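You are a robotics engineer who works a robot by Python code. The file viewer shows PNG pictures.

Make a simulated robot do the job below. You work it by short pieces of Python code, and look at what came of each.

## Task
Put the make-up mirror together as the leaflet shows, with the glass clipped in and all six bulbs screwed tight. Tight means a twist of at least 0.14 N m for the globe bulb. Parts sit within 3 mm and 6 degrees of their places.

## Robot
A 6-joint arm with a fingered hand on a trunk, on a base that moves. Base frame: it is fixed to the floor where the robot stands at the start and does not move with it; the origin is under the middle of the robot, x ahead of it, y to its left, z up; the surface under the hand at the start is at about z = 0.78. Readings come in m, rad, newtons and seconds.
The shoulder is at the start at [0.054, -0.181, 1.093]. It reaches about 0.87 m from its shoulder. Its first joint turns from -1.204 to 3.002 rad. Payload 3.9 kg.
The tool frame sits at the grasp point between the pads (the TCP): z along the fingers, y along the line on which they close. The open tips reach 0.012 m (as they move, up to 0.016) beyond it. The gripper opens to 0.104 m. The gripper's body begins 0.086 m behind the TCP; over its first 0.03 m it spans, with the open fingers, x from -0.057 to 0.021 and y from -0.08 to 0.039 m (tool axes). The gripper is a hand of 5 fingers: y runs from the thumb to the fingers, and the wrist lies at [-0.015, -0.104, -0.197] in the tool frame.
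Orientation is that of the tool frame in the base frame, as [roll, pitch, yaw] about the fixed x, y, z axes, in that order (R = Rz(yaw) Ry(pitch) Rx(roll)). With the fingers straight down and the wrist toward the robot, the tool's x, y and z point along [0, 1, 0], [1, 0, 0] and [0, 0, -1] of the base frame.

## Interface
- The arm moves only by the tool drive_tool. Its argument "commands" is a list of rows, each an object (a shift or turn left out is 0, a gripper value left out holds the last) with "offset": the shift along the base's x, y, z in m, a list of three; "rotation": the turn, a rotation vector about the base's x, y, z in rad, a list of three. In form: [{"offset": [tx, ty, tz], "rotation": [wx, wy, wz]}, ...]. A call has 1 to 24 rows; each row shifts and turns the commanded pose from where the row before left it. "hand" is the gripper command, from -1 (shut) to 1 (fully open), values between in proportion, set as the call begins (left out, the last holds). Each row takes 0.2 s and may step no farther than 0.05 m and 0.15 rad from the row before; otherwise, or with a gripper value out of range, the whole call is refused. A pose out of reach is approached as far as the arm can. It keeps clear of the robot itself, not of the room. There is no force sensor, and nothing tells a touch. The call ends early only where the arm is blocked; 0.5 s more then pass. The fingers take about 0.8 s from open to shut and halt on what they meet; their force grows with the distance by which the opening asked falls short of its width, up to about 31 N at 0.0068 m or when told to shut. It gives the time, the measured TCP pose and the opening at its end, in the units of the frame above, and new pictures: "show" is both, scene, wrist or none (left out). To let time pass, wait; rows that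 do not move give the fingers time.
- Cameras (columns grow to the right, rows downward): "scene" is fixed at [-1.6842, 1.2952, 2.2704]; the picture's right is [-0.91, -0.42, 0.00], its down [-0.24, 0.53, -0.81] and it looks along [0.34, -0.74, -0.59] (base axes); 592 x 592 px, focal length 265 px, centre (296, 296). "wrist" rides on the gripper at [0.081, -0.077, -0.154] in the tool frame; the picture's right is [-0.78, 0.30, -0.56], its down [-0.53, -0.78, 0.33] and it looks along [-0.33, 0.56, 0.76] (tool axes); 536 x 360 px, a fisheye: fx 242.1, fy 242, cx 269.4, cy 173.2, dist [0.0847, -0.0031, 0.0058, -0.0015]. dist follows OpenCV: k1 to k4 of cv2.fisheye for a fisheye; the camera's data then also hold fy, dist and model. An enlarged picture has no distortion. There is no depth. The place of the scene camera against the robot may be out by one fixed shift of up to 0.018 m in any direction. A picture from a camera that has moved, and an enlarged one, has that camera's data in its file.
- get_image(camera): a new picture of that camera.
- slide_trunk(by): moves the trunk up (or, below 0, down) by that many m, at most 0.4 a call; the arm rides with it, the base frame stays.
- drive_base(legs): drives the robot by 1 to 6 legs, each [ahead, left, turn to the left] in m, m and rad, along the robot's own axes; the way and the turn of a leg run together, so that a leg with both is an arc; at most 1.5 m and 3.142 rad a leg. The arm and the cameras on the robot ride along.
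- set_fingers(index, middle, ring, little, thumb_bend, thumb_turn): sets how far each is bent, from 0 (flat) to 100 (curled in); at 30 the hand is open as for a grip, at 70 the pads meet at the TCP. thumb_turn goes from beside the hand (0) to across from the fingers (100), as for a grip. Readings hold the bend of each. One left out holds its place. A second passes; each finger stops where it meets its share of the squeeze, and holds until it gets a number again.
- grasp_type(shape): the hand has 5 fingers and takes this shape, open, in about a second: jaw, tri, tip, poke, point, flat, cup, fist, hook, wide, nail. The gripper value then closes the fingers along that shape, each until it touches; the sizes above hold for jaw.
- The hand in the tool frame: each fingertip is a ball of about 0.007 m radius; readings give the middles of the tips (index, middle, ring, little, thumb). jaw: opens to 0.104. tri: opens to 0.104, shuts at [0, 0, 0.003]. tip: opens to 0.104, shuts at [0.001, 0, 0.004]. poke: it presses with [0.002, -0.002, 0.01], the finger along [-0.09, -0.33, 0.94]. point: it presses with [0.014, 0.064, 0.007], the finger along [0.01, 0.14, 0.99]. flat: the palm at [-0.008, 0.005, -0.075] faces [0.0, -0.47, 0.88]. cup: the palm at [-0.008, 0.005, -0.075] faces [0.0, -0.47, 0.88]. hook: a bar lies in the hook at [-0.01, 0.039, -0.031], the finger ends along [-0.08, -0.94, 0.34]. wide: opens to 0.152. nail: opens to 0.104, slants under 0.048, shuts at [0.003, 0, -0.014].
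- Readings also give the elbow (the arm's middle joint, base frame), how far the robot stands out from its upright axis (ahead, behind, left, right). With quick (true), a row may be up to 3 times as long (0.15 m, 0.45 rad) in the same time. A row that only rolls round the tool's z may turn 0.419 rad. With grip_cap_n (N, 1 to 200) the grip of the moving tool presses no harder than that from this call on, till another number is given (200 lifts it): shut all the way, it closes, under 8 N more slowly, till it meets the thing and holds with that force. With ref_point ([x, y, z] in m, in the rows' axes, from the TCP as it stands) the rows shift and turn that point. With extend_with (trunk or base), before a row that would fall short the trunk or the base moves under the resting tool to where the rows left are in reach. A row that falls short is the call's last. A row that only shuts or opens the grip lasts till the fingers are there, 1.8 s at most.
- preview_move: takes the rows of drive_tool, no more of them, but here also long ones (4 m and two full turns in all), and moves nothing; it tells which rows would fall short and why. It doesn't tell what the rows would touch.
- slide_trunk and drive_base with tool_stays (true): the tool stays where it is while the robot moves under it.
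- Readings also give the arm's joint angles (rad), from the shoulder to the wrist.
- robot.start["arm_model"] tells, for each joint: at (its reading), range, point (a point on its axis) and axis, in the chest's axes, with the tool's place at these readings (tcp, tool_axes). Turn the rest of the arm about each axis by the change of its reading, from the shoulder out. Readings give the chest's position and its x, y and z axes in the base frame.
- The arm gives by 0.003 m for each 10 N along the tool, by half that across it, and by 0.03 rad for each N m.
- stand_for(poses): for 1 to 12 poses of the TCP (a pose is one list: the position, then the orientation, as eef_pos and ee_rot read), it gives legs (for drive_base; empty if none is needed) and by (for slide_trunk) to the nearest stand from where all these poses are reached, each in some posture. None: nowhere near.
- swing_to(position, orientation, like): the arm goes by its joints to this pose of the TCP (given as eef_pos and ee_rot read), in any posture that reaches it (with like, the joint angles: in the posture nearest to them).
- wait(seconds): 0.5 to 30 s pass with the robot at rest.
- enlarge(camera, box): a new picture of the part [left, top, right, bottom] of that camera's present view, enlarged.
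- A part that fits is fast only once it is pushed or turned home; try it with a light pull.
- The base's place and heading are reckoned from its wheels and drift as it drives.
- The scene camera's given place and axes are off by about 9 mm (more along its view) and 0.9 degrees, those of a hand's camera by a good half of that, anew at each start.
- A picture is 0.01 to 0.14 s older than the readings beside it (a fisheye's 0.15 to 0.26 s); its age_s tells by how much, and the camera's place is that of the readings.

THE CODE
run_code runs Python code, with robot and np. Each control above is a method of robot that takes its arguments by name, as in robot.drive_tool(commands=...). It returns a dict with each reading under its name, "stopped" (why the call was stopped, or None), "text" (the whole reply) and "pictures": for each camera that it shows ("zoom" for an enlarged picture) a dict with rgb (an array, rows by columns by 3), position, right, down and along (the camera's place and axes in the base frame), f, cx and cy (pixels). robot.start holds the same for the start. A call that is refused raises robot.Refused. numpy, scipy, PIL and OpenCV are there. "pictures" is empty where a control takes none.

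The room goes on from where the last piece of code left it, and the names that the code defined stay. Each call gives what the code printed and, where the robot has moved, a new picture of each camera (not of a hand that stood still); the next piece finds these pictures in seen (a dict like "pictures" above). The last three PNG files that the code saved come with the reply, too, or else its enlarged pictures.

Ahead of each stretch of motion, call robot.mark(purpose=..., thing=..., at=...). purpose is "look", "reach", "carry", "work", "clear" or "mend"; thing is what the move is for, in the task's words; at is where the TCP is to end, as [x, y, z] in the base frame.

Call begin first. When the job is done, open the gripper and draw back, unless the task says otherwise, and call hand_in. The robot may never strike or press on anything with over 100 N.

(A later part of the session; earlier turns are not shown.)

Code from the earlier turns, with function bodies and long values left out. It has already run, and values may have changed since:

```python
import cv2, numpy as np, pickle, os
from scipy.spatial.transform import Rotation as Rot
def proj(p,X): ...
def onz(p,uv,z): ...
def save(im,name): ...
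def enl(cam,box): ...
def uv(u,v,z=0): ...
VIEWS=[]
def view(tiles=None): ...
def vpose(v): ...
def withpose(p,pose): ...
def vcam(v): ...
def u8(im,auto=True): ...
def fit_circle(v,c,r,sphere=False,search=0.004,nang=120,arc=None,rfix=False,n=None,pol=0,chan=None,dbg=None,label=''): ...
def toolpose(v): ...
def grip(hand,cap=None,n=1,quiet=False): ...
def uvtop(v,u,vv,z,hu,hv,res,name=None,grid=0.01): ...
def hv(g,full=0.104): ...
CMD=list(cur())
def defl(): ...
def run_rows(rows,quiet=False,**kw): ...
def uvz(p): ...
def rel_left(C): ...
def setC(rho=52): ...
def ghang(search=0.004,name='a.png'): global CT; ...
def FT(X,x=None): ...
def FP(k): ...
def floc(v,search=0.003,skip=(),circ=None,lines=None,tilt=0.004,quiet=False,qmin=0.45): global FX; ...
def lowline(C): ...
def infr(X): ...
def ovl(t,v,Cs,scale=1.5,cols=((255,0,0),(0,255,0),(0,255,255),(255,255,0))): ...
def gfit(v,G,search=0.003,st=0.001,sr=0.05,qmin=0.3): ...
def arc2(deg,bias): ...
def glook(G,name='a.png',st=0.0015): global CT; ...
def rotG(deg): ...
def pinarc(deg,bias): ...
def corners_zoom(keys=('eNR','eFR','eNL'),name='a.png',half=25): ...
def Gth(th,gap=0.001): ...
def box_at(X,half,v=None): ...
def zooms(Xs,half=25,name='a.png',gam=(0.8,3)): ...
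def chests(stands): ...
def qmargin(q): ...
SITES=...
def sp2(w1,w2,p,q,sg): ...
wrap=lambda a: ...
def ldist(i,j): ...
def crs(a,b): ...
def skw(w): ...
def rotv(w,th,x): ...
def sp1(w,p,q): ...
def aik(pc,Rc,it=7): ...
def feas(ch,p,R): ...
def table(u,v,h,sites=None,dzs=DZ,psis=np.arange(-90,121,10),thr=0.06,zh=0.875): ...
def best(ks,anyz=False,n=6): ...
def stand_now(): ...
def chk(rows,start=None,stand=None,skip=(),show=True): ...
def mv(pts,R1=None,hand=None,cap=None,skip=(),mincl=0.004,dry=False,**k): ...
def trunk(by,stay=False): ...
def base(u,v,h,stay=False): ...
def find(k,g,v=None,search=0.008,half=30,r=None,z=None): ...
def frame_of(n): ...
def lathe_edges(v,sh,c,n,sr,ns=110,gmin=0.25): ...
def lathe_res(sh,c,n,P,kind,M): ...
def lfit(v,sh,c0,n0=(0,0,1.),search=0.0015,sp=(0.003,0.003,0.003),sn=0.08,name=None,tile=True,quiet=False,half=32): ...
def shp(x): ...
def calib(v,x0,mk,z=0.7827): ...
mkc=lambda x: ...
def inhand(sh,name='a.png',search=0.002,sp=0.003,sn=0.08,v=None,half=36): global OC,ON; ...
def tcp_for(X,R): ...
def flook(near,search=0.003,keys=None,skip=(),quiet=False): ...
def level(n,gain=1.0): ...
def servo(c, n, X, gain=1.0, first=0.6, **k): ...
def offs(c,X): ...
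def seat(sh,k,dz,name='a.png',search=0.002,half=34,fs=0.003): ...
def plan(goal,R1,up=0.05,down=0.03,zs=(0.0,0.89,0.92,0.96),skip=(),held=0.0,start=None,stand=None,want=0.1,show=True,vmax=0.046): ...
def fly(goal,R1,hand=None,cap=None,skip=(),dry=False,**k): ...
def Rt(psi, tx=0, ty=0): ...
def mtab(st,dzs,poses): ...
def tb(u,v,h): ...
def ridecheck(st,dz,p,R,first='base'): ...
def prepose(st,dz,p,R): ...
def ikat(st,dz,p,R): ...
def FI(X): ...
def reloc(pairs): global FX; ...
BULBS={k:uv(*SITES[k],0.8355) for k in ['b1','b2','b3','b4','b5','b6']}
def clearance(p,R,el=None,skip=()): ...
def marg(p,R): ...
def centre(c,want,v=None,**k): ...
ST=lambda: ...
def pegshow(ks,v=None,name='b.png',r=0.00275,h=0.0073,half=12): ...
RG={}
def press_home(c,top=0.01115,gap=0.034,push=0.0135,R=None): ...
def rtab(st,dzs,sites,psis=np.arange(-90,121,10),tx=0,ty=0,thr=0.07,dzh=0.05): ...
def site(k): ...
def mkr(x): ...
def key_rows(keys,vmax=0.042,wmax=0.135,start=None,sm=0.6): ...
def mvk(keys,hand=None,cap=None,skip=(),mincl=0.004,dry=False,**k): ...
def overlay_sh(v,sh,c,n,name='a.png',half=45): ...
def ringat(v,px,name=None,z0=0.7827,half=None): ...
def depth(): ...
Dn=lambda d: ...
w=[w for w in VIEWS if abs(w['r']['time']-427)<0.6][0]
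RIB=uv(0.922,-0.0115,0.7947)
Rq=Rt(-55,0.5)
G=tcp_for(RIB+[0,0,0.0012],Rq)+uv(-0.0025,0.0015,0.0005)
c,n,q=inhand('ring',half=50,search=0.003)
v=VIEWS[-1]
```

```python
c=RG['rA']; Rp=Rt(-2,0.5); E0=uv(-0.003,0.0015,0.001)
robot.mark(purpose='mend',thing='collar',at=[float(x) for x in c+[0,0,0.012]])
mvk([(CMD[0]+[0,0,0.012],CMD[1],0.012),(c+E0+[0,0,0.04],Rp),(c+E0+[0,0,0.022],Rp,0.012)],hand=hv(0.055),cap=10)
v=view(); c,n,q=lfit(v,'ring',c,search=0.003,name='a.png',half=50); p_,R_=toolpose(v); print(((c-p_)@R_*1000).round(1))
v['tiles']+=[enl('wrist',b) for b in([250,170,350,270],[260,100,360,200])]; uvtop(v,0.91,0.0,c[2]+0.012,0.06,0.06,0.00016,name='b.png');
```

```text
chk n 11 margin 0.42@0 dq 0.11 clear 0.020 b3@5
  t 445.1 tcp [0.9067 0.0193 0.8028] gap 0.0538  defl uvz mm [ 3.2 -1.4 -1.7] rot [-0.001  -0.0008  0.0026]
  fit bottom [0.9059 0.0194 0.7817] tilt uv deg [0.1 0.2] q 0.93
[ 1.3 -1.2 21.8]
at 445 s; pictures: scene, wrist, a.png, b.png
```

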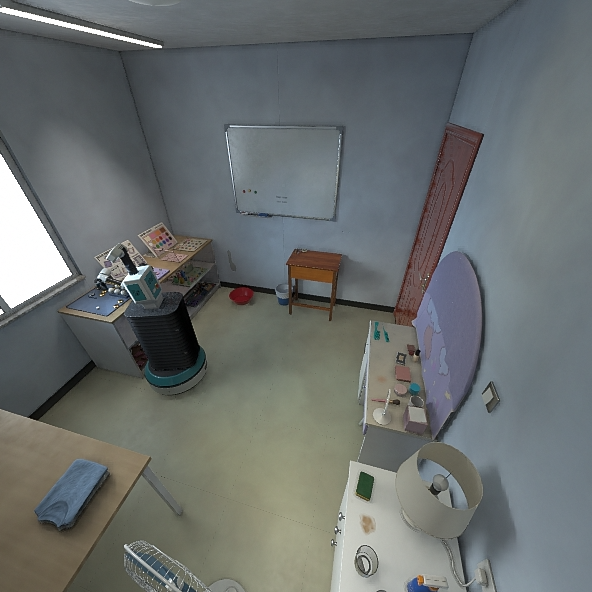

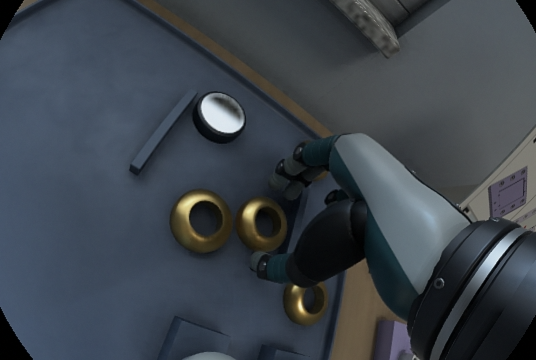

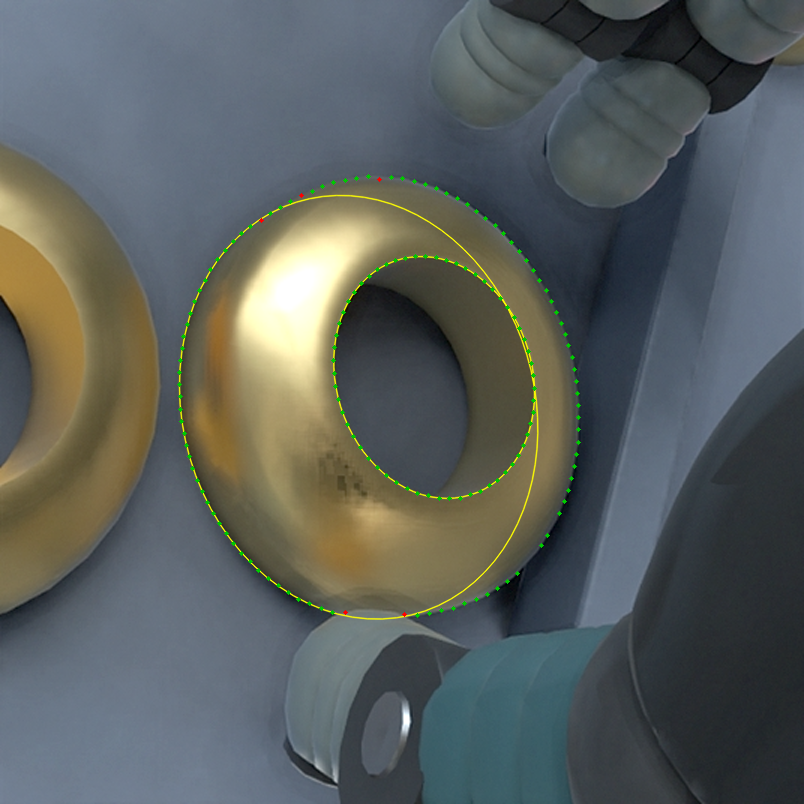

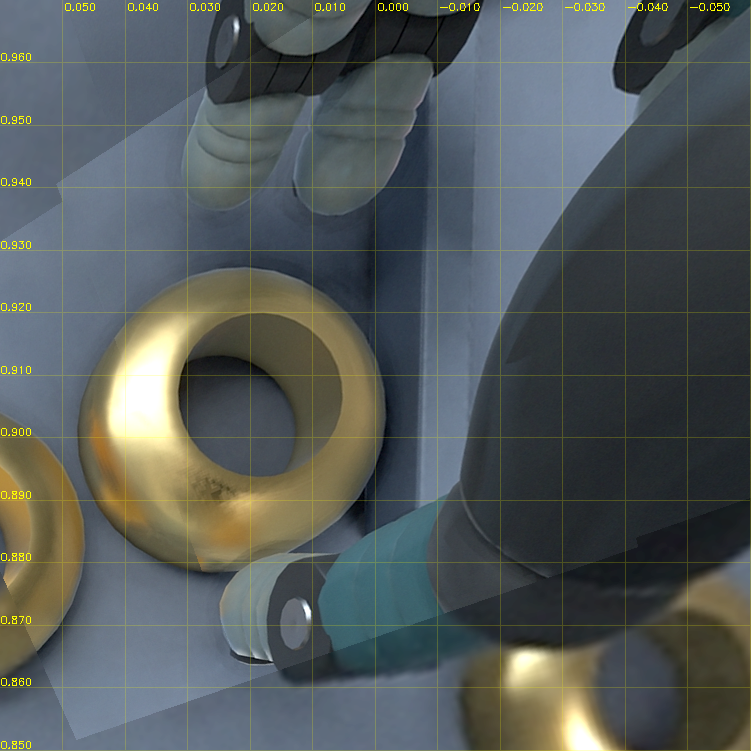

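```python
RIB=uv(0.908,-0.0110,c[2]+0.012); c_old=c.copy()
centre(c,[0,0.0,0.0118]); grip(hv(0.039),10,n=2,quiet=True)
OC=np.array([0,-0.0005,0.0126]); ON=np.array([0,0,-1.]); c,n,q=inhand('ring',half=50,name=None); d=(RIB-c)*[1,1,0]; print(uvz(d))
mvk([(CMD[0]+[0,0,0.021],Rp,0.014),(CMD[0]+d+[0,0,0.021],Rp,0.02),(CMD[0]+d+[0,0,0.0145],Rp,0.01)])
c,n,q=inhand('ring',half=50,search=0.003); print(depth(),'to rib',(uvz(c-RIB)*1000).round(1))
v=VIEWS[-1]; v['tiles']+=[enl('wrist',b) for b in([250,130,350,230],)]; uvtop(v,0.92,-0.01,RIB[2],0.06,0.05,0.00016,name='b.png');
```

```text
chk n 2 margin 0.61@0 dq 0.01 clear 0.016 b3@2
  t 446.0 tcp [0.9078 0.0213 0.7957] gap 0.0539  defl uvz mm [ 5.4 -0.7  1.2] rot [ 0.001  -0.0009  0.0006]
  fit bottom [0.9037 0.0202 0.7846] tilt uv deg [-0.3  0.1] q 0.80
  in tool [ 0.3 -2.8 12.1] [-0.  0. -1.] gap 0.0406
[ 0.0043 -0.0312  0.    ]
  chk n 5 margin 0.59@2 dq 0.04 clear 0.016 b3@0
  t 449.2 tcp [ 0.9096 -0.0109  0.809 ] gap 0.0368  defl uvz mm [ 2.9 -1.7 -0. ] rot [-0.002   0.0012  0.0026]
  fit bottom [ 0.9024 -0.0084  0.8048] tilt uv deg [11.8 10.2] q 0.22
  in tool [ 4.  -8.   3.3] [ 0.185  0.208 -0.961] gap 0.0368
[8.2 7.8 8.7] to rib [-5.6  2.6 11. ]
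at 449 s; pictures: scene, wrist, a.png, b.png
```

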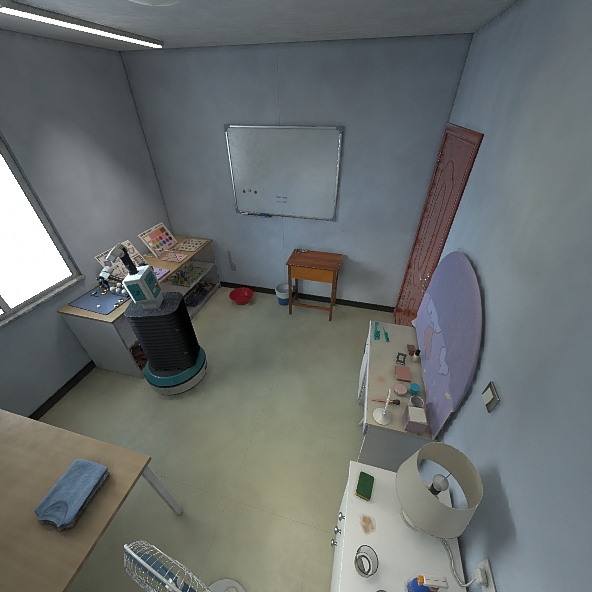

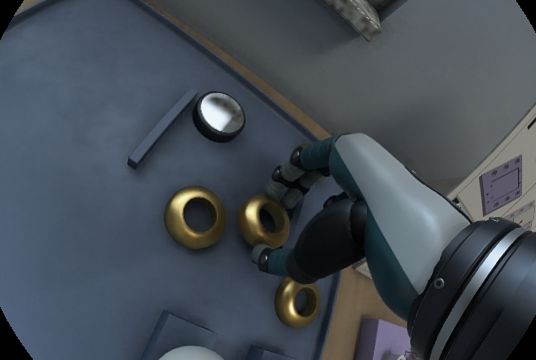

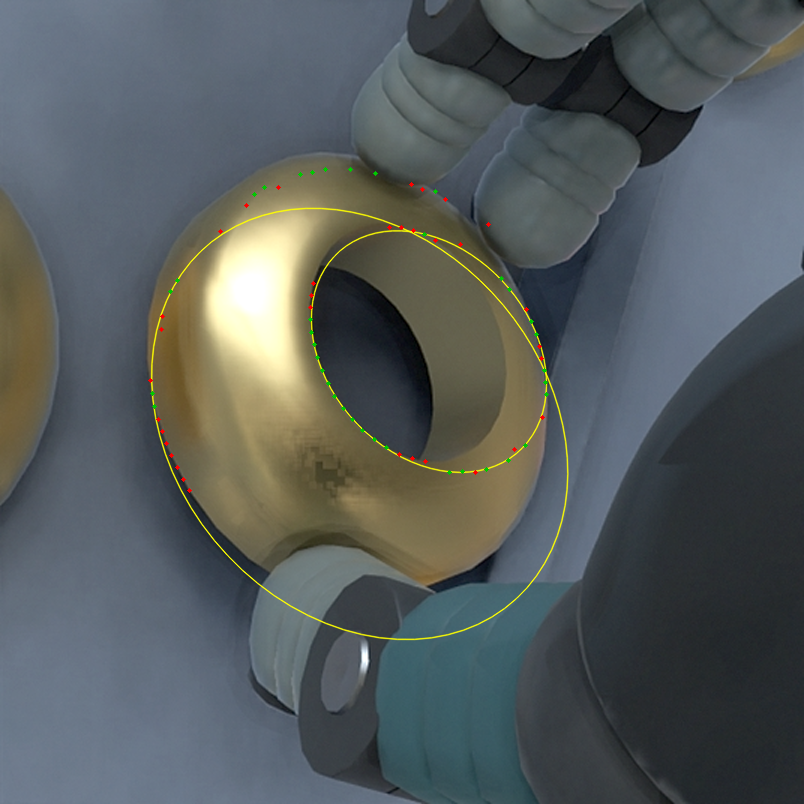

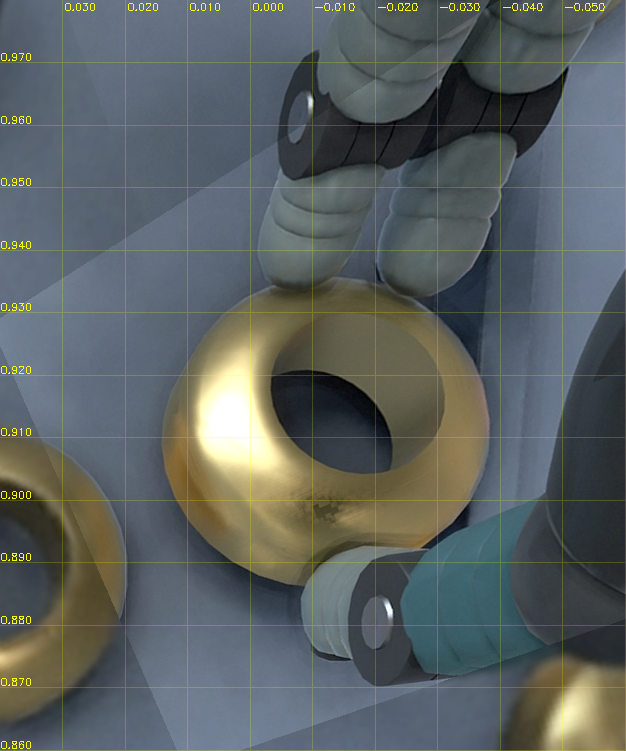

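```python
v=VIEWS[-1]; best=None
for tu in(-15,0,15):
  for tv in(-10,0,10):
    for z in(0.787,0.792):
        n0=uv(np.radians(tu),np.radians(tv),1); n0/=np.linalg.norm(n0); X=onz(vcam(v),(268.5,213.5),z+0.0139)-n0*0.0139
        r_=lfit(v,'ring',X,n0,search=0.003,sn=0.2,tile=False,quiet=True)
        if best is None or r_[2]>best[2]: best=r_
c,n,q=lfit(v,'ring',best[0],best[1],search=0.001,name='a.png',half=50); p_,R_=toolpose(v); OC,ON=(c-p_)@R_,n@R_; print(OC*1000,depth())
for k,px in[('rC',(200,213)),('rD',(305,300))]: RG[k]=ringat(v,px)
print('blk',uvz(onz(vcam(v),(220,112),0.7977)))
```

```text
fit bottom [ 0.9092 -0.01    0.7922] tilt uv deg [ 7.9 -0.7] q 0.79
[ 2.5399 -1.2824 15.8851] [15.5 15.3  8.6]
  fit bottom [0.8892 0.0426 0.7831] tilt uv deg [ 1.  -0.2] q 0.83
  fit bottom [ 0.8589 -0.0708  0.7832] tilt uv deg [-0.1 -0. ] q 0.79
blk [0.9812 0.0665 0.7977]
at 449 s; pictures: a.png
```

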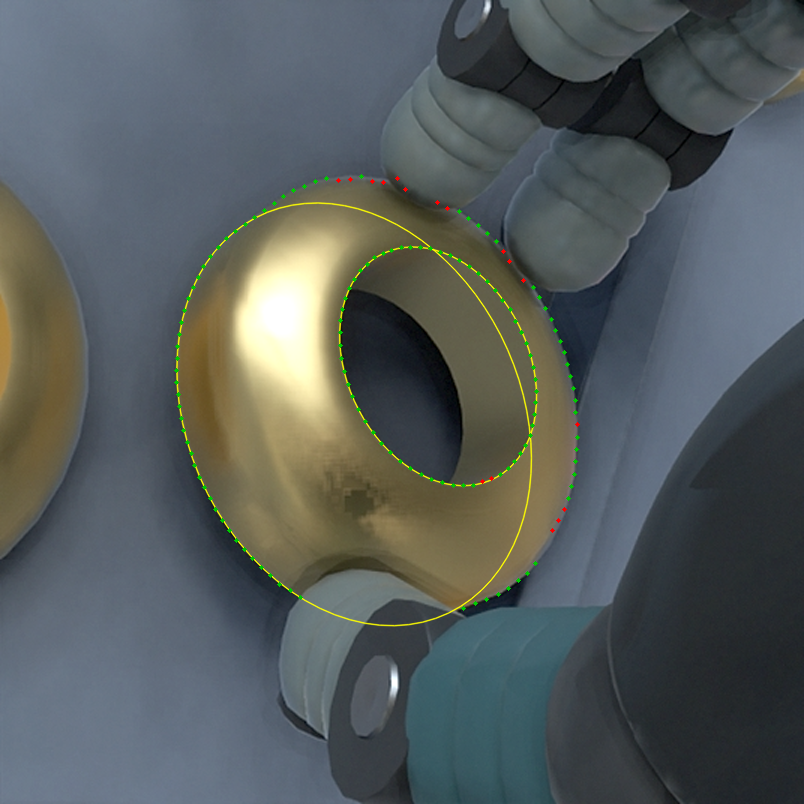

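```python
robot.mark(purpose='mend',thing='collar',at=[float(x) for x in np.r_[c[:2],0.795]])
mv(CMD[0]+uv(-0.001,0.002,-0.008),vmax=0.008)
grip(hv(0.054),10,quiet=True)
v=view(); c,n,q=lfit(v,'ring',np.r_[c[:2],0.7827]+uv(0,0.002),search=0.004,name='a.png',half=50); p_,R_=toolpose(v); print(((c-p_)@R_*1000).round(1))
v['tiles']+=[enl('wrist',b) for b in([250,170,350,270],[260,100,360,200])]; uvtop(v,0.91,-0.025,c[2]+0.012,0.06,0.06,0.00016,name='b.png');
for k in BULBS: BULBS[k]=BULBS[k]+uv(0.0,-0.027,0)
for k in ['rB','rC','rD','rE','rF','blk','sil','b1','b2','b3','b4','b5','b6']: SITES[k]=(SITES[k][0],SITES[k][1]-0.027)
```

```text
chk n 2 margin 0.63@0 dq 0.01 clear 0.016 b6@2
  t 450.6 tcp [ 0.9098 -0.0083  0.8005] gap 0.0386  defl uvz mm [ 4.1 -1.1 -0.5] rot [-0.0011 -0.0038  0.0026]
  fit bottom [ 0.9105 -0.0078  0.7849] tilt uv deg [-0.3  0.1] q 0.96
[ 1.5  1.2 15.7]
at 452 s; pictures: scene, wrist, a.png, b.png
```

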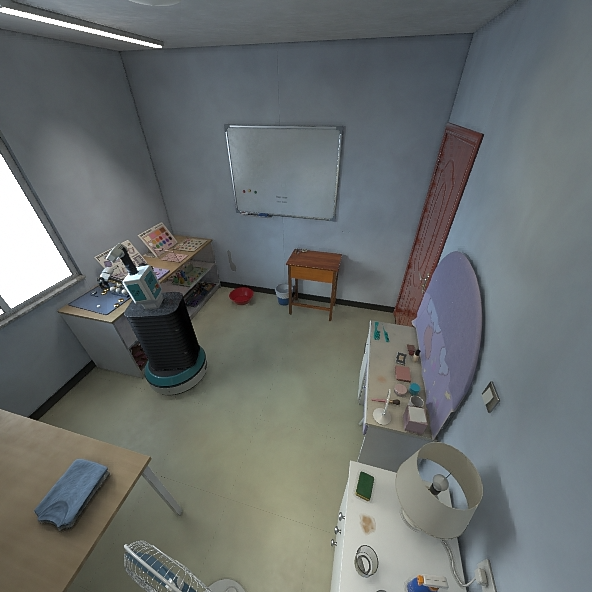

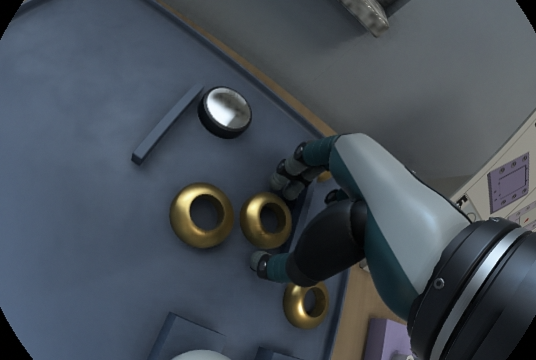

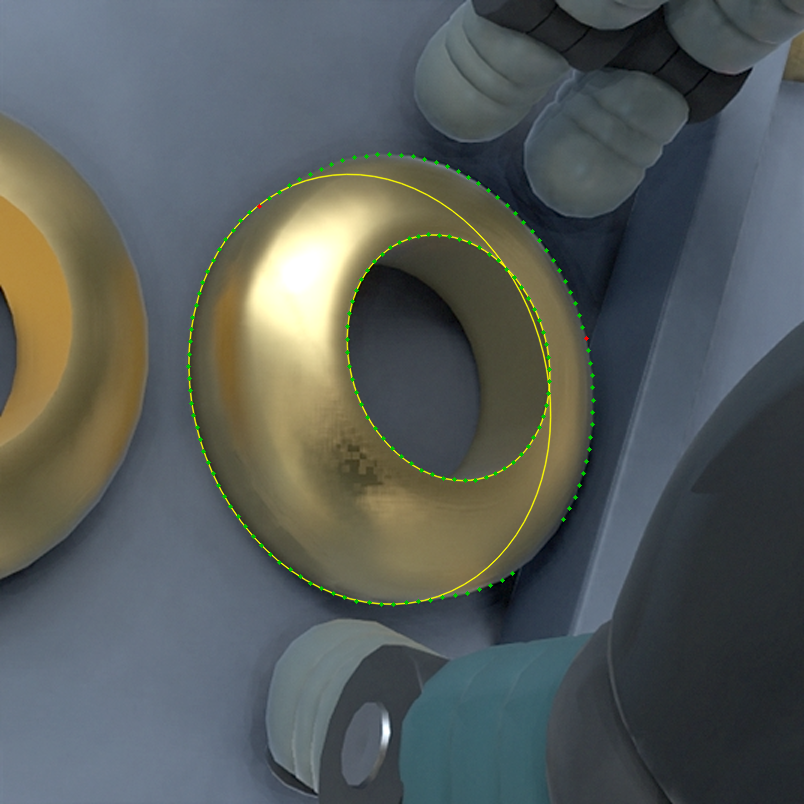

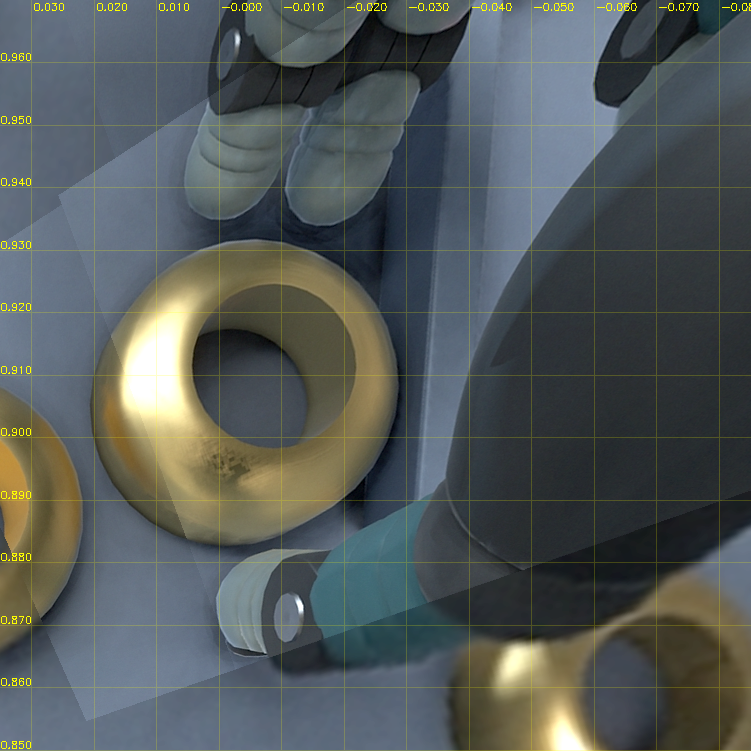

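```python
def rows_xyz(ds,R1=None,rot_rows=None):
    w=np.zeros(3) if R1 is None else Rot.from_matrix(R1@CMD[1].T).as_rotvec(); rr=list(range(len(ds))) if rot_rows is None else rot_rows
    return [dict(offset=[float(x) for x in d],rotation=[float(x) for x in (w/len(rr) if i in rr else 0*w)]) for i,d in enumerate(ds)]
def go_rows(rows,**kw):
    m,cl,dq=chk(rows,skip=kw.pop('skip',())); t=robot.preview_move(commands=rows)['text'].split('\n')[0]
    if not t.startswith('every') or cl<0.004: raise RuntimeError('not moved: '+t[:200])
    r=run_rows(rows,quiet=True,**kw); print('  t',r['time'],'tcp',uvz(np.array(r['eef_pos'])).round(4),'gap',r['finger_gap'],end=''); defl()
    if r['stopped']: raise RuntimeError('stopped')
RIB=uv(0.909,-0.0368,c[2]+0.012); rel_=RIB-c; Rp=Rt(-4.5,0.5)
p_,R_=toolpose(v); mv(CMD[0]+c-p_-R_@np.array([0,0.0005,0.0118]),Rp,vmax=0.006); grip(hv(0.040),10,n=2,quiet=True)
OC=np.array([0,-0.0005,0.0126]); ON=np.array([0,0,-1.]); c1,n,q=inhand('ring',half=50,name=None); print(depth()); d=rel_*[1,1,0]
go_rows(rows_xyz([[0,0,0.010],[0,0,0.014],d*0.15+[0,0,0.001],d*0.5,d*0.35+[0,0,-0.003],[0,0,-0.006]]))
c,n,q=inhand('ring',half=50,search=0.003); print(depth(),'to rib',(uvz(c-RIB)*1000).round(1))
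v=VIEWS[-1]; v['tiles']+=[enl('wrist',b) for b in([250,130,350,230],)]; uvtop(v,0.92,-0.037,RIB[2],0.06,0.05,0.00016,name='b.png');
```

```text
chk n 1 margin 0.64@1 dq 0.04 clear 0.017 b3@1
  t 452.2 tcp [ 0.9091 -0.0074  0.7964] gap 0.0542  defl uvz mm [ 2.7 -1.6 -0.7] rot [-0.001   0.0002 -0.0008]
  fit bottom [ 0.9093 -0.0082  0.7841] tilt uv deg [-0.1  0. ] q 0.78
  in tool [ 0.4 -1.1 12.7] [ 0.     0.006 -1.   ] gap 0.0403
[9.5 9.8 9.6]
  chk n 6 margin 0.59@2 dq 0.04 clear 0.017 b3@0
  t 456.2 tcp [ 0.9081 -0.0367  0.8117] gap 0.0403  defl uvz mm [ 3.2 -1.9 -1.4] rot [0.     0.0001 0.0012]
  fit bottom [ 0.9076 -0.0357  0.7995] tilt uv deg [-1.2 -0.1] q 0.73
  in tool [ 0.4 -1.5 13.8] [-0.005 -0.012 -1.   ] gap 0.0403
[ 9.6 10.1 11.2] to rib [-1.4  1.1  2.6]
at 456 s; pictures: scene, wrist, a.png, b.png
```

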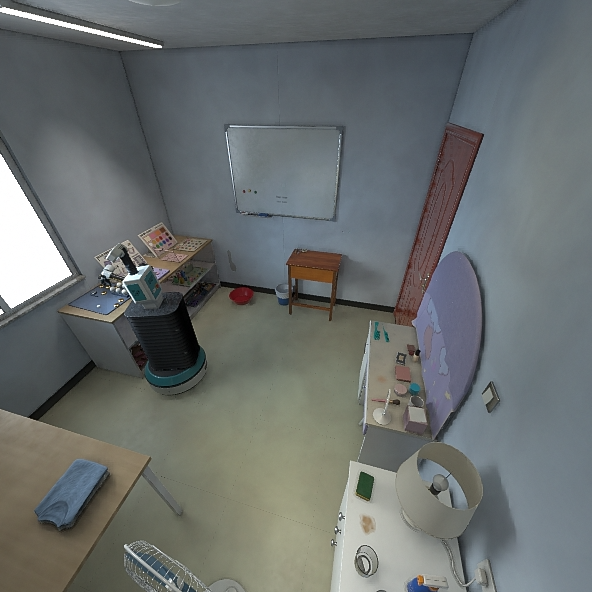

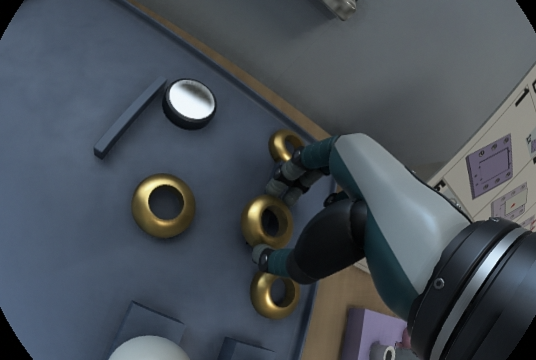

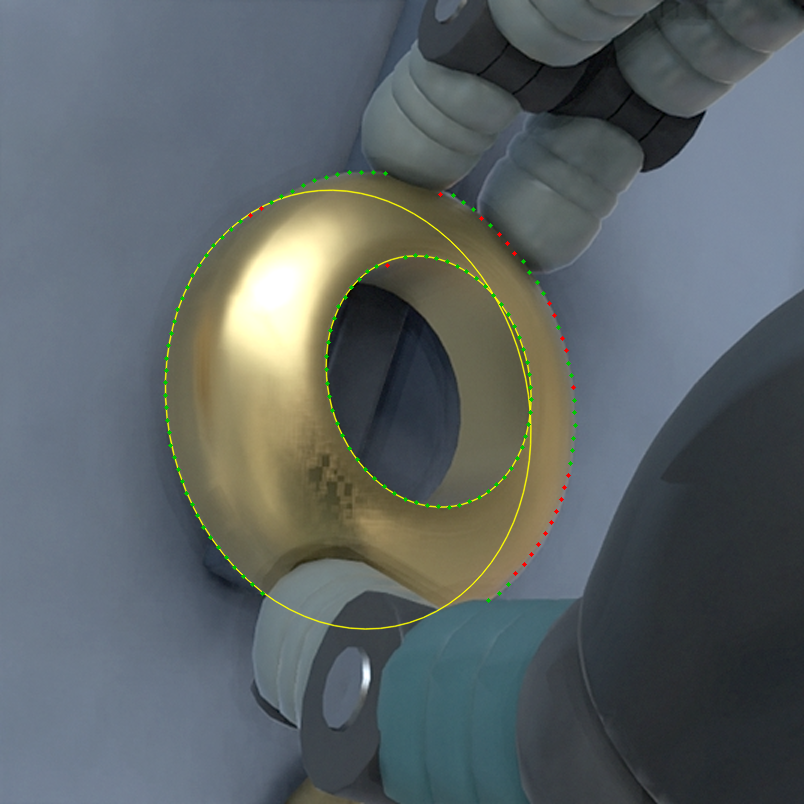

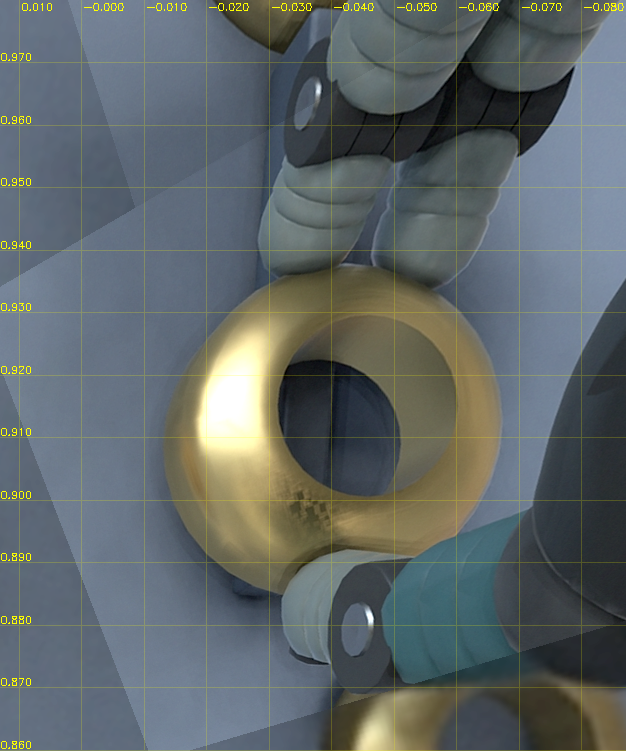

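```python
mv(CMD[0]+uv(0.0008,-0.0005,-0.004),vmax=0.005)
go_rows(rows_xyz([[0,0,0],[0,0,-0.003],[0,0,-0.003]]),hand=hv(0.051))
c,n,q=inhand('ring',half=50,search=0.005,name='b.png'); print(depth())
```

```text
chk n 1 margin 0.63@0 dq 0.01 clear 0.024 b6@1
  t 456.9 tcp [ 0.9101 -0.0366  0.8124] gap 0.0408  defl uvz mm [ 4.3 -1.3  3.3] rot [-0.0001 -0.0019  0.0012]
  chk n 3 margin 0.64@0 dq 0.01 clear 0.021 b6@3
  t 458.6 tcp [ 0.91   -0.0363  0.808 ] gap 0.0507  defl uvz mm [ 4.3 -1.   4.9] rot [-0.0008 -0.0108  0.0022]
  fit bottom [ 0.9084 -0.0363  0.7965] tilt uv deg [-0.1 -0.2] q 0.85
  in tool [ 0.5 -2.6 11. ] [-0.003  0.017 -1.   ] gap 0.0507
[7.1 8.  6.6]
at 459 s; pictures: scene, wrist, b.png
```

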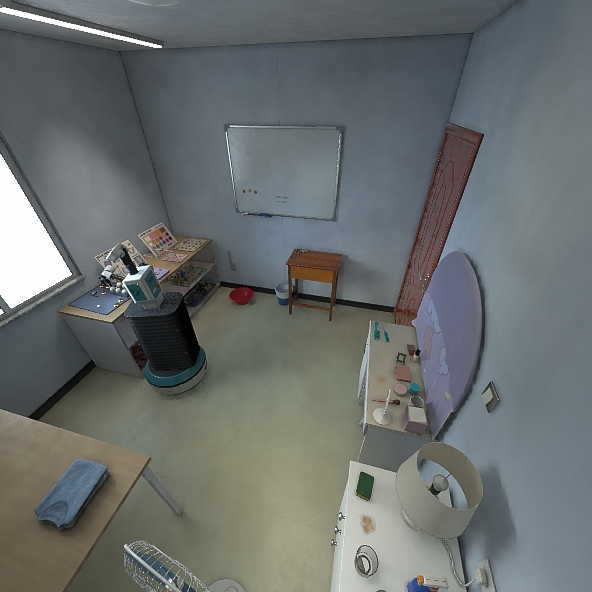

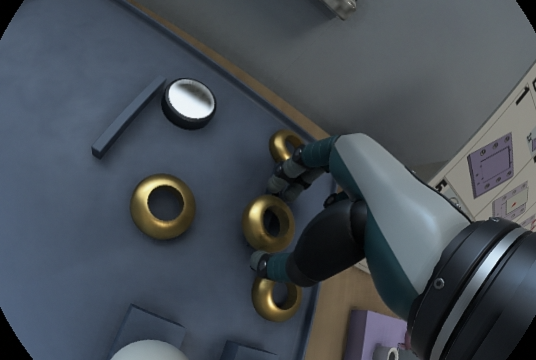

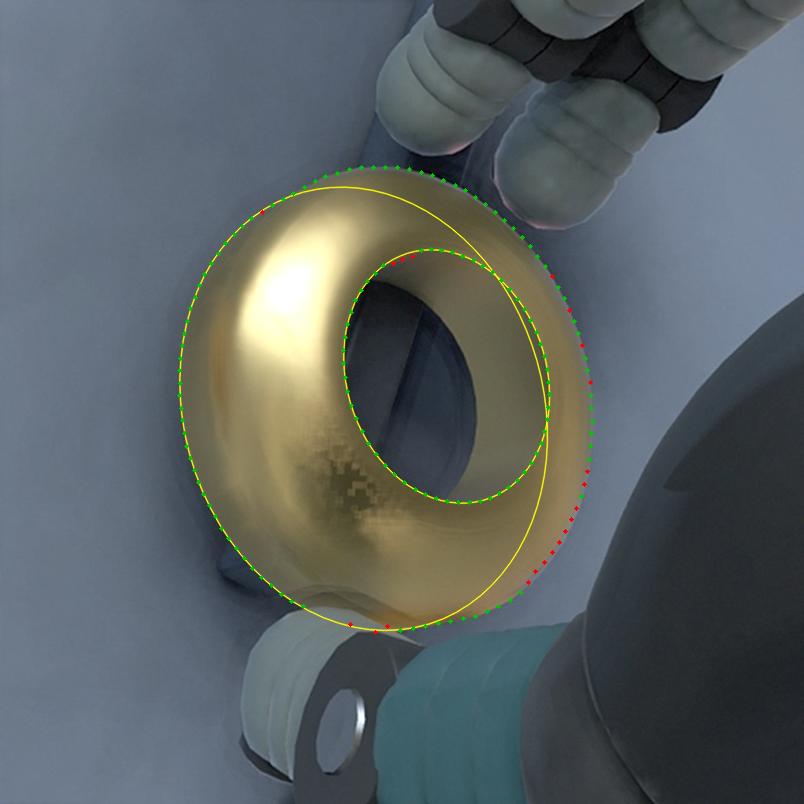

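```python
go_rows(rows_xyz([[0,0,0.0035]+uv(-0.0015,0),[0,0,0]],Rt(-4.5,1.5)),hand=hv(0.0405),grip_cap_n=10)
c,n,q=inhand('ring',half=50,search=0.003,name='b.png'); print(depth())
robot.mark(purpose='carry',thing='collar',at=[float(x) for x in site('sRf')])
mv([CMD[0]+[0,0,0.035],uv(0.885,-0.09,0.858)],Rt(-20,1),vmax=0.014,rot_span=(0.3,1)); c,n,q=inhand('ring',half=50); print(depth())
```

```text
chk n 2 margin 0.64@0 dq 0.02 clear 0.020 b6@2
  t 459.5 tcp [ 0.9073 -0.036   0.8063] gap 0.0423  defl uvz mm [ 3.1 -0.6 -0.3] rot [-0.0029  0.0018  0.0032]
  fit bottom [ 0.9118 -0.039   0.7912] tilt uv deg [-5.5 -6.8] q 0.27
  in tool [-1.8  2.4 15.5] [-0.129 -0.063 -0.99 ] gap 0.0423
[ 8.5 11.  14.4]
  chk n 8 margin 0.49@8 dq 0.05 clear 0.020 b6@0
  t 461.7 tcp [ 0.8888 -0.091   0.8573] gap 0.0398  defl uvz mm [ 3.8 -1.  -0.7] rot [-0.0026 -0.0013  0.0018]
  fit bottom [ 0.8923 -0.0957  0.8417] tilt uv deg [-7.4 -6.1] q 0.35
  in tool [-2.4  4.7 17.1] [-0.148 -0.07  -0.987] gap 0.0398
[ 9.7 12.5 15.5]
at 462 s; pictures: scene, wrist, b.png, a.png
```

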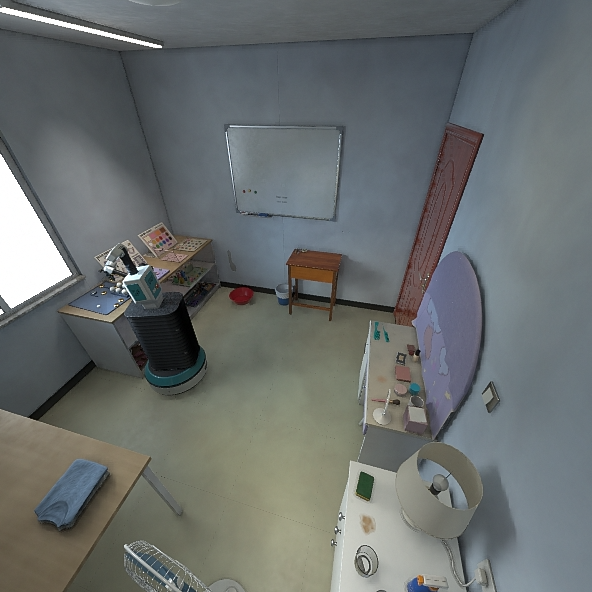

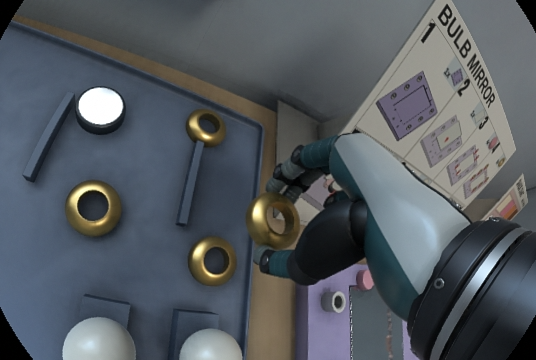

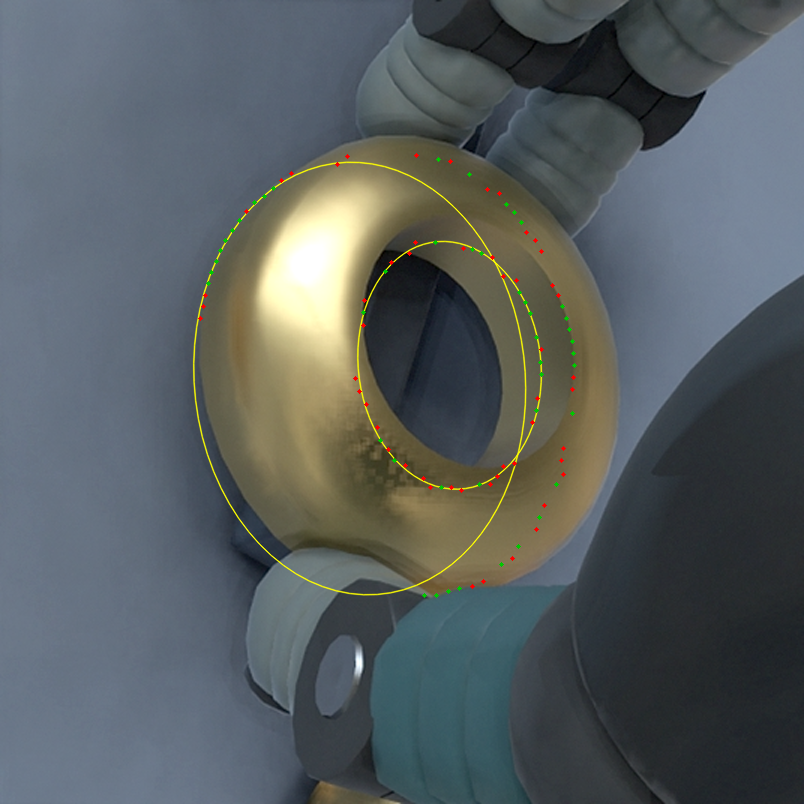

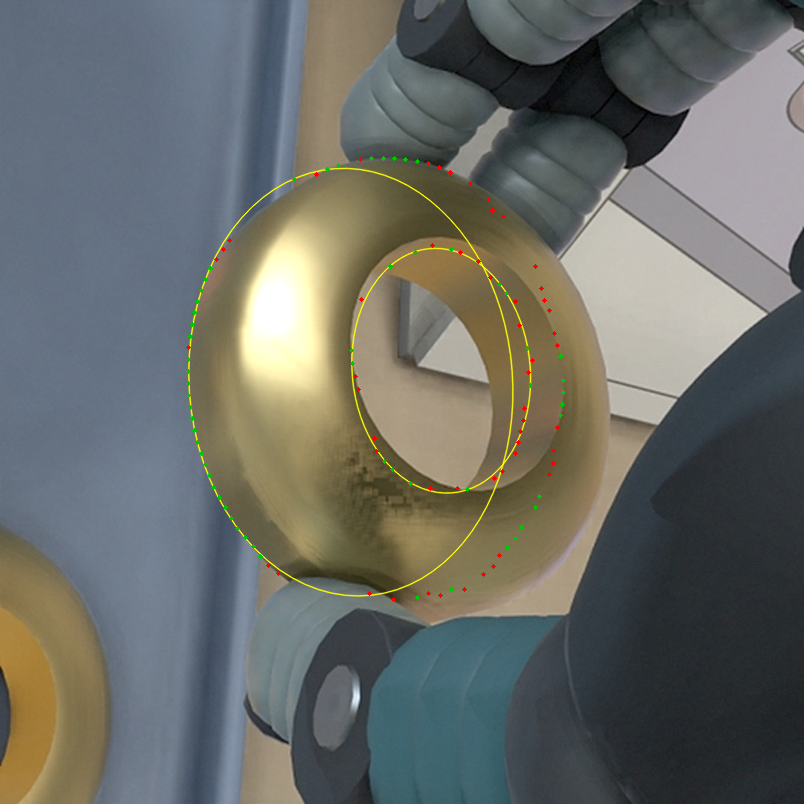

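```python
def multifit(v,sh,c0,n0,offs,search=0.002,name='a.png',half=50,sn=0.1):
    best=None
    for o in offs:
        r_=lfit(v,sh,c0+o,n0,search=search,sn=sn,tile=False,quiet=True)
        if best is None or r_[2]>best[2]: best=r_
        if best[2]>0.72: break
    return lfit(v,sh,best[0],best[1],search=0.001,name=name,half=half,tile=False,sn=sn)
def inh(sh='ring',v=None,name='a.png',half=52,tile=True):
    global OC,ON
    v=v or view(); p_,R_=toolpose(v); c0=p_+R_@OC; n0=R_@ON
    if tile: v['tiles'].append(enl('wrist',box_at(c0+n0*0.007,half,v)))
    offs=[R_@np.array(o)*0.001 for o in[(0,0,0),(0,0,-3),(0,0,3),(0,2.5,0),(0,-2.5,0),(0,0,-6),(2.5,0,0),(-2.5,0,0),(0,2.5,-3),(0,-2.5,-3),(0,2.5,3),(0,-2.5,3)]]
    c,n,q=multifit(v,sh,c0,n0,offs,name=name,half=half)
    if q>0.35: OC,ON=(c-p_)@R_,n@R_
    T=np.array(v['r']['fingertips'])[[0,1,4]]; print('  in tool',(OC*1000).round(1),ON.round(3),'pads at',(((T-OC)@ON)*1000).round(1),'gap',v['r']['finger_gap']); return c,n,q
OC=np.array([0,0,0.009]); ON=np.array([0,0,-1.]); inh(v=VIEWS[-2],name='b.png',tile=False); c,n,q=inh(v=VIEWS[-1],tile=False)
```

```text
fit bottom [ 0.9091 -0.0369  0.8004] tilt uv deg [0.2 2.3] q 0.78
  in tool [ 0.1 -0.1  6.3] [ 0.038  0.024 -0.999] pads at [3.6 3.  3. ] gap 0.0423
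  fit bottom [ 0.8877 -0.0918  0.8524] tilt uv deg [2.  2.5] q 0.75
  in tool [-0.3 -0.8  6.3] [ 0.05   0.033 -0.998] pads at [3.9 3.3 1.9] gap 0.0398
at 462 s; pictures: b.png, a.png
```

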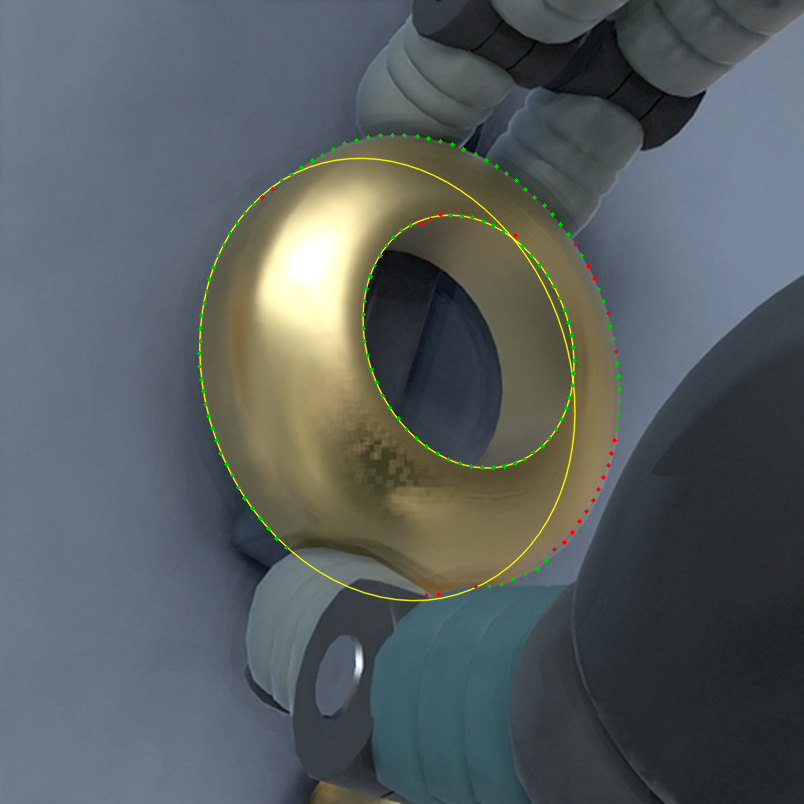

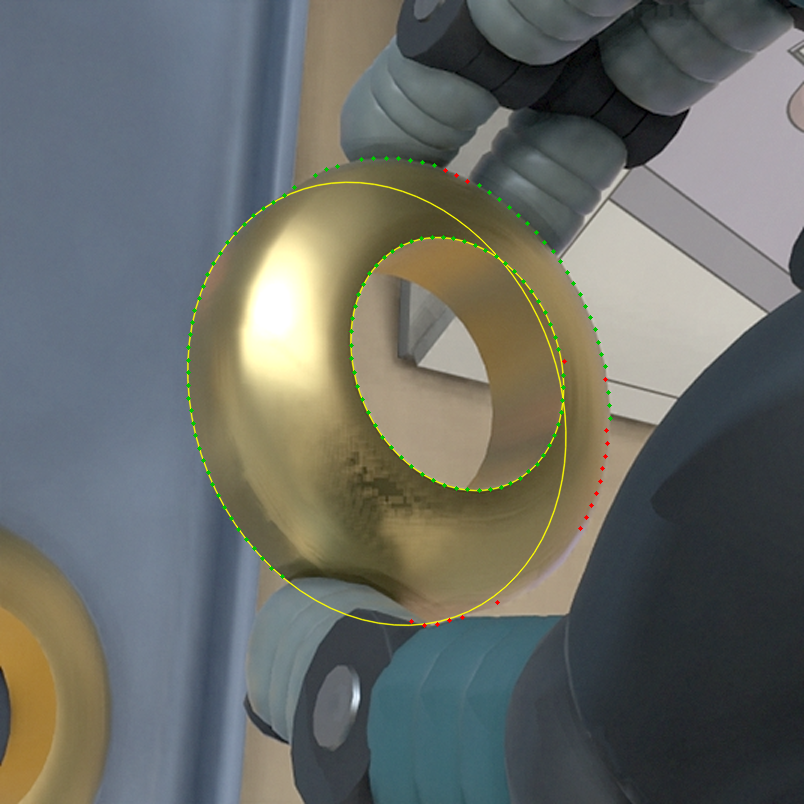

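```python
R=Rt(-50); R=level(R@ON)@R; G=tcp_for(FP('sRf')+[0,0,.03],R)+E0
mvk([(uv(0.845,-0.24,0.868),Rt(-42)),(G+[0,0,0.006],R),(G,R,0.01)],vmax=0.04)
v=flook(FP('sRf'),search=.004); c,n,q=inh(v=v); f=fit_circle(v,FP('sRf'),0.0119,search=0.002,rfix=True); print(f and (uvz(f['c']-FP('sRf')),f['q']),(uvz(c-FP('sRf'))*1000).round(1))
```

```text
chk n 11 margin 0.06@9 dq 0.13 clear 0.030 leaflet@2
  t 464.5 tcp [ 0.8076 -0.4355  0.8565] gap 0.0403  defl uvz mm [ 5.2 -2.5 -1.9] rot [-0.0062  0.0073  0.0005]
frame ['sRm', 'oFRoFL'] rms 0.02 shift uvz mm [-19.7 -28.   -0.3] rot deg [ 0.01  0.   -1.85]
  fit bottom [ 0.8082 -0.4372  0.8498] tilt uv deg [0.3 0.9] q 0.79
  in tool [-0.2 -0.3  7. ] [ 0.055  0.026 -0.998] pads at [4.3 3.7 3.3] gap 0.0403
(array([-0.0003, -0.0008,  0.    ]), np.float64(0.525)) [ 2.3 -2.7 29.1]
at 465 s; pictures: scene, wrist, a.png
```

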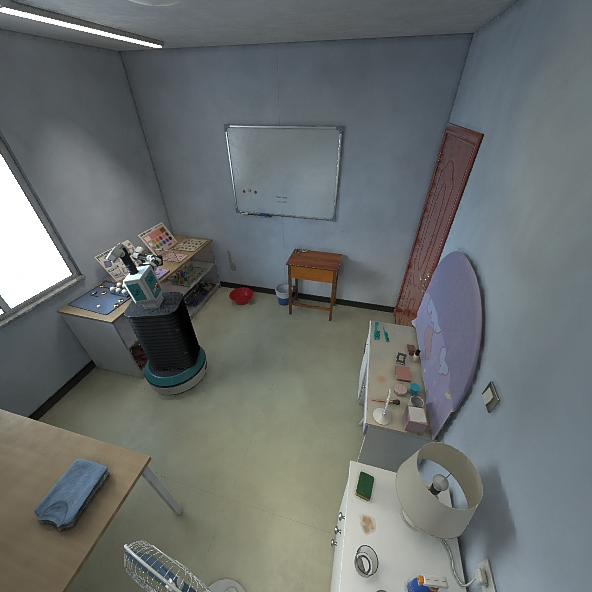

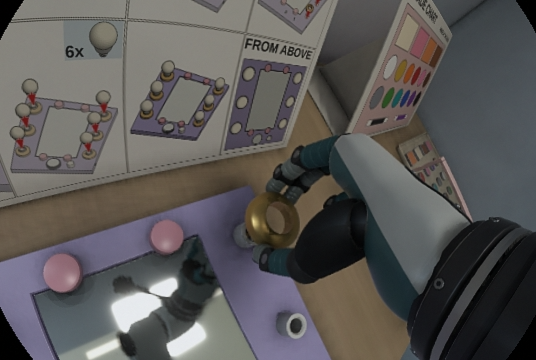

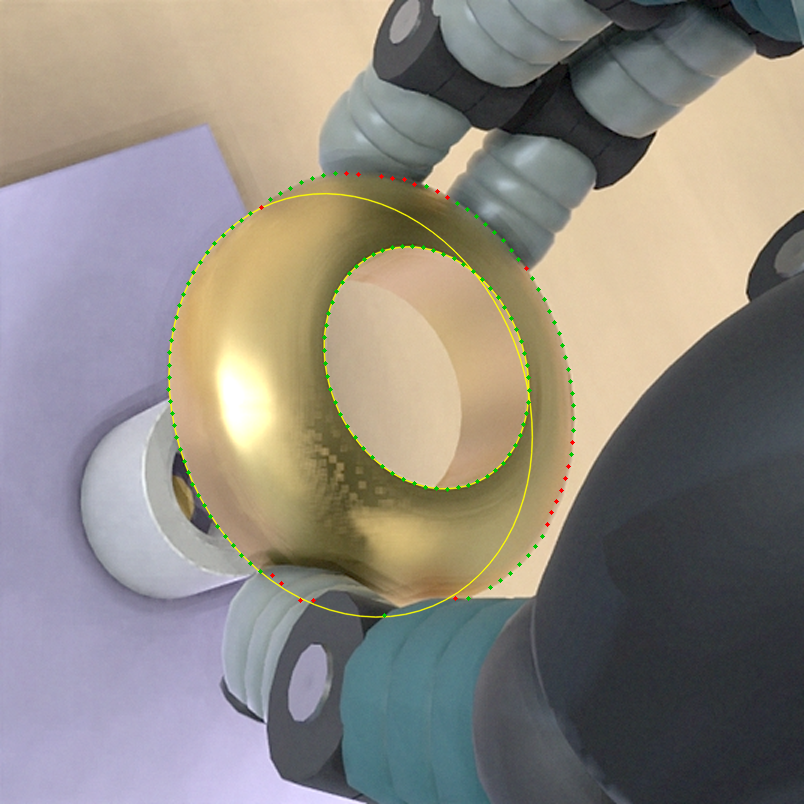

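```python
def sock_err(k,c,v=None,name='b.png'):
    v=v or VIEWS[-1]; z=withpose(enl('wrist',box_at(FP(k),30,v)),vpose(v)); v['tiles'].append(enl('wrist',box_at(FP(k),30,v))); im=cv2.resize(u8(z['rgb'].astype(float)**0.7*5.5),None,fx=1.4,fy=1.4,interpolation=cv2.INTER_CUBIC)
    A=np.linspace(0,2*np.pi,100); D=np.c_[np.cos(A),np.sin(A),0*A]
    for r,zz in((0.0119,0),(0.0119,-0.0177)): cv2.polylines(im,[np.round((proj(z,FP(k)+[0,0,zz]+D*r)*1.4-0.5)*16).astype(np.int32)],False,(255,0,0),1,cv2.LINE_AA,4)
    save(im,name); print('  err to socket',(uvz(c-FP(k))*1000).round(2))
servo(c,n,FP('sRf')+uv(-0.0003,-0.0006,0.003),vmax=0.012)
v=flook(FP('sRf'),search=.003,skip=('sRf',)); c,n,q=inh(v=v); sock_err('sRf',c)
```

```text
chk n 4 margin 0.12@1 dq 0.02 clear 0.080 leaflet@4
  t 465.8 tcp [ 0.8049 -0.432   0.8318] gap 0.0405  defl uvz mm [ 5.2 -0.9 -0.5] rot [-0.0087  0.0001 -0.0014]
frame ['sRm', 'oFRoFL'] rms 0.00 shift uvz mm [-20.8 -29.    0. ] rot deg [-0.   -0.   -1.75]
  fit bottom [ 0.8048 -0.4349  0.8247] tilt uv deg [-0.9 -0.5] q 0.79
  in tool [ 0.  -0.9  6.8] [ 0.037  0.027 -0.999] pads at [4.  3.6 2.8] gap 0.0405
  err to socket [-0.12  0.45  3.64]
at 466 s; pictures: scene, wrist, a.png, b.png
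```

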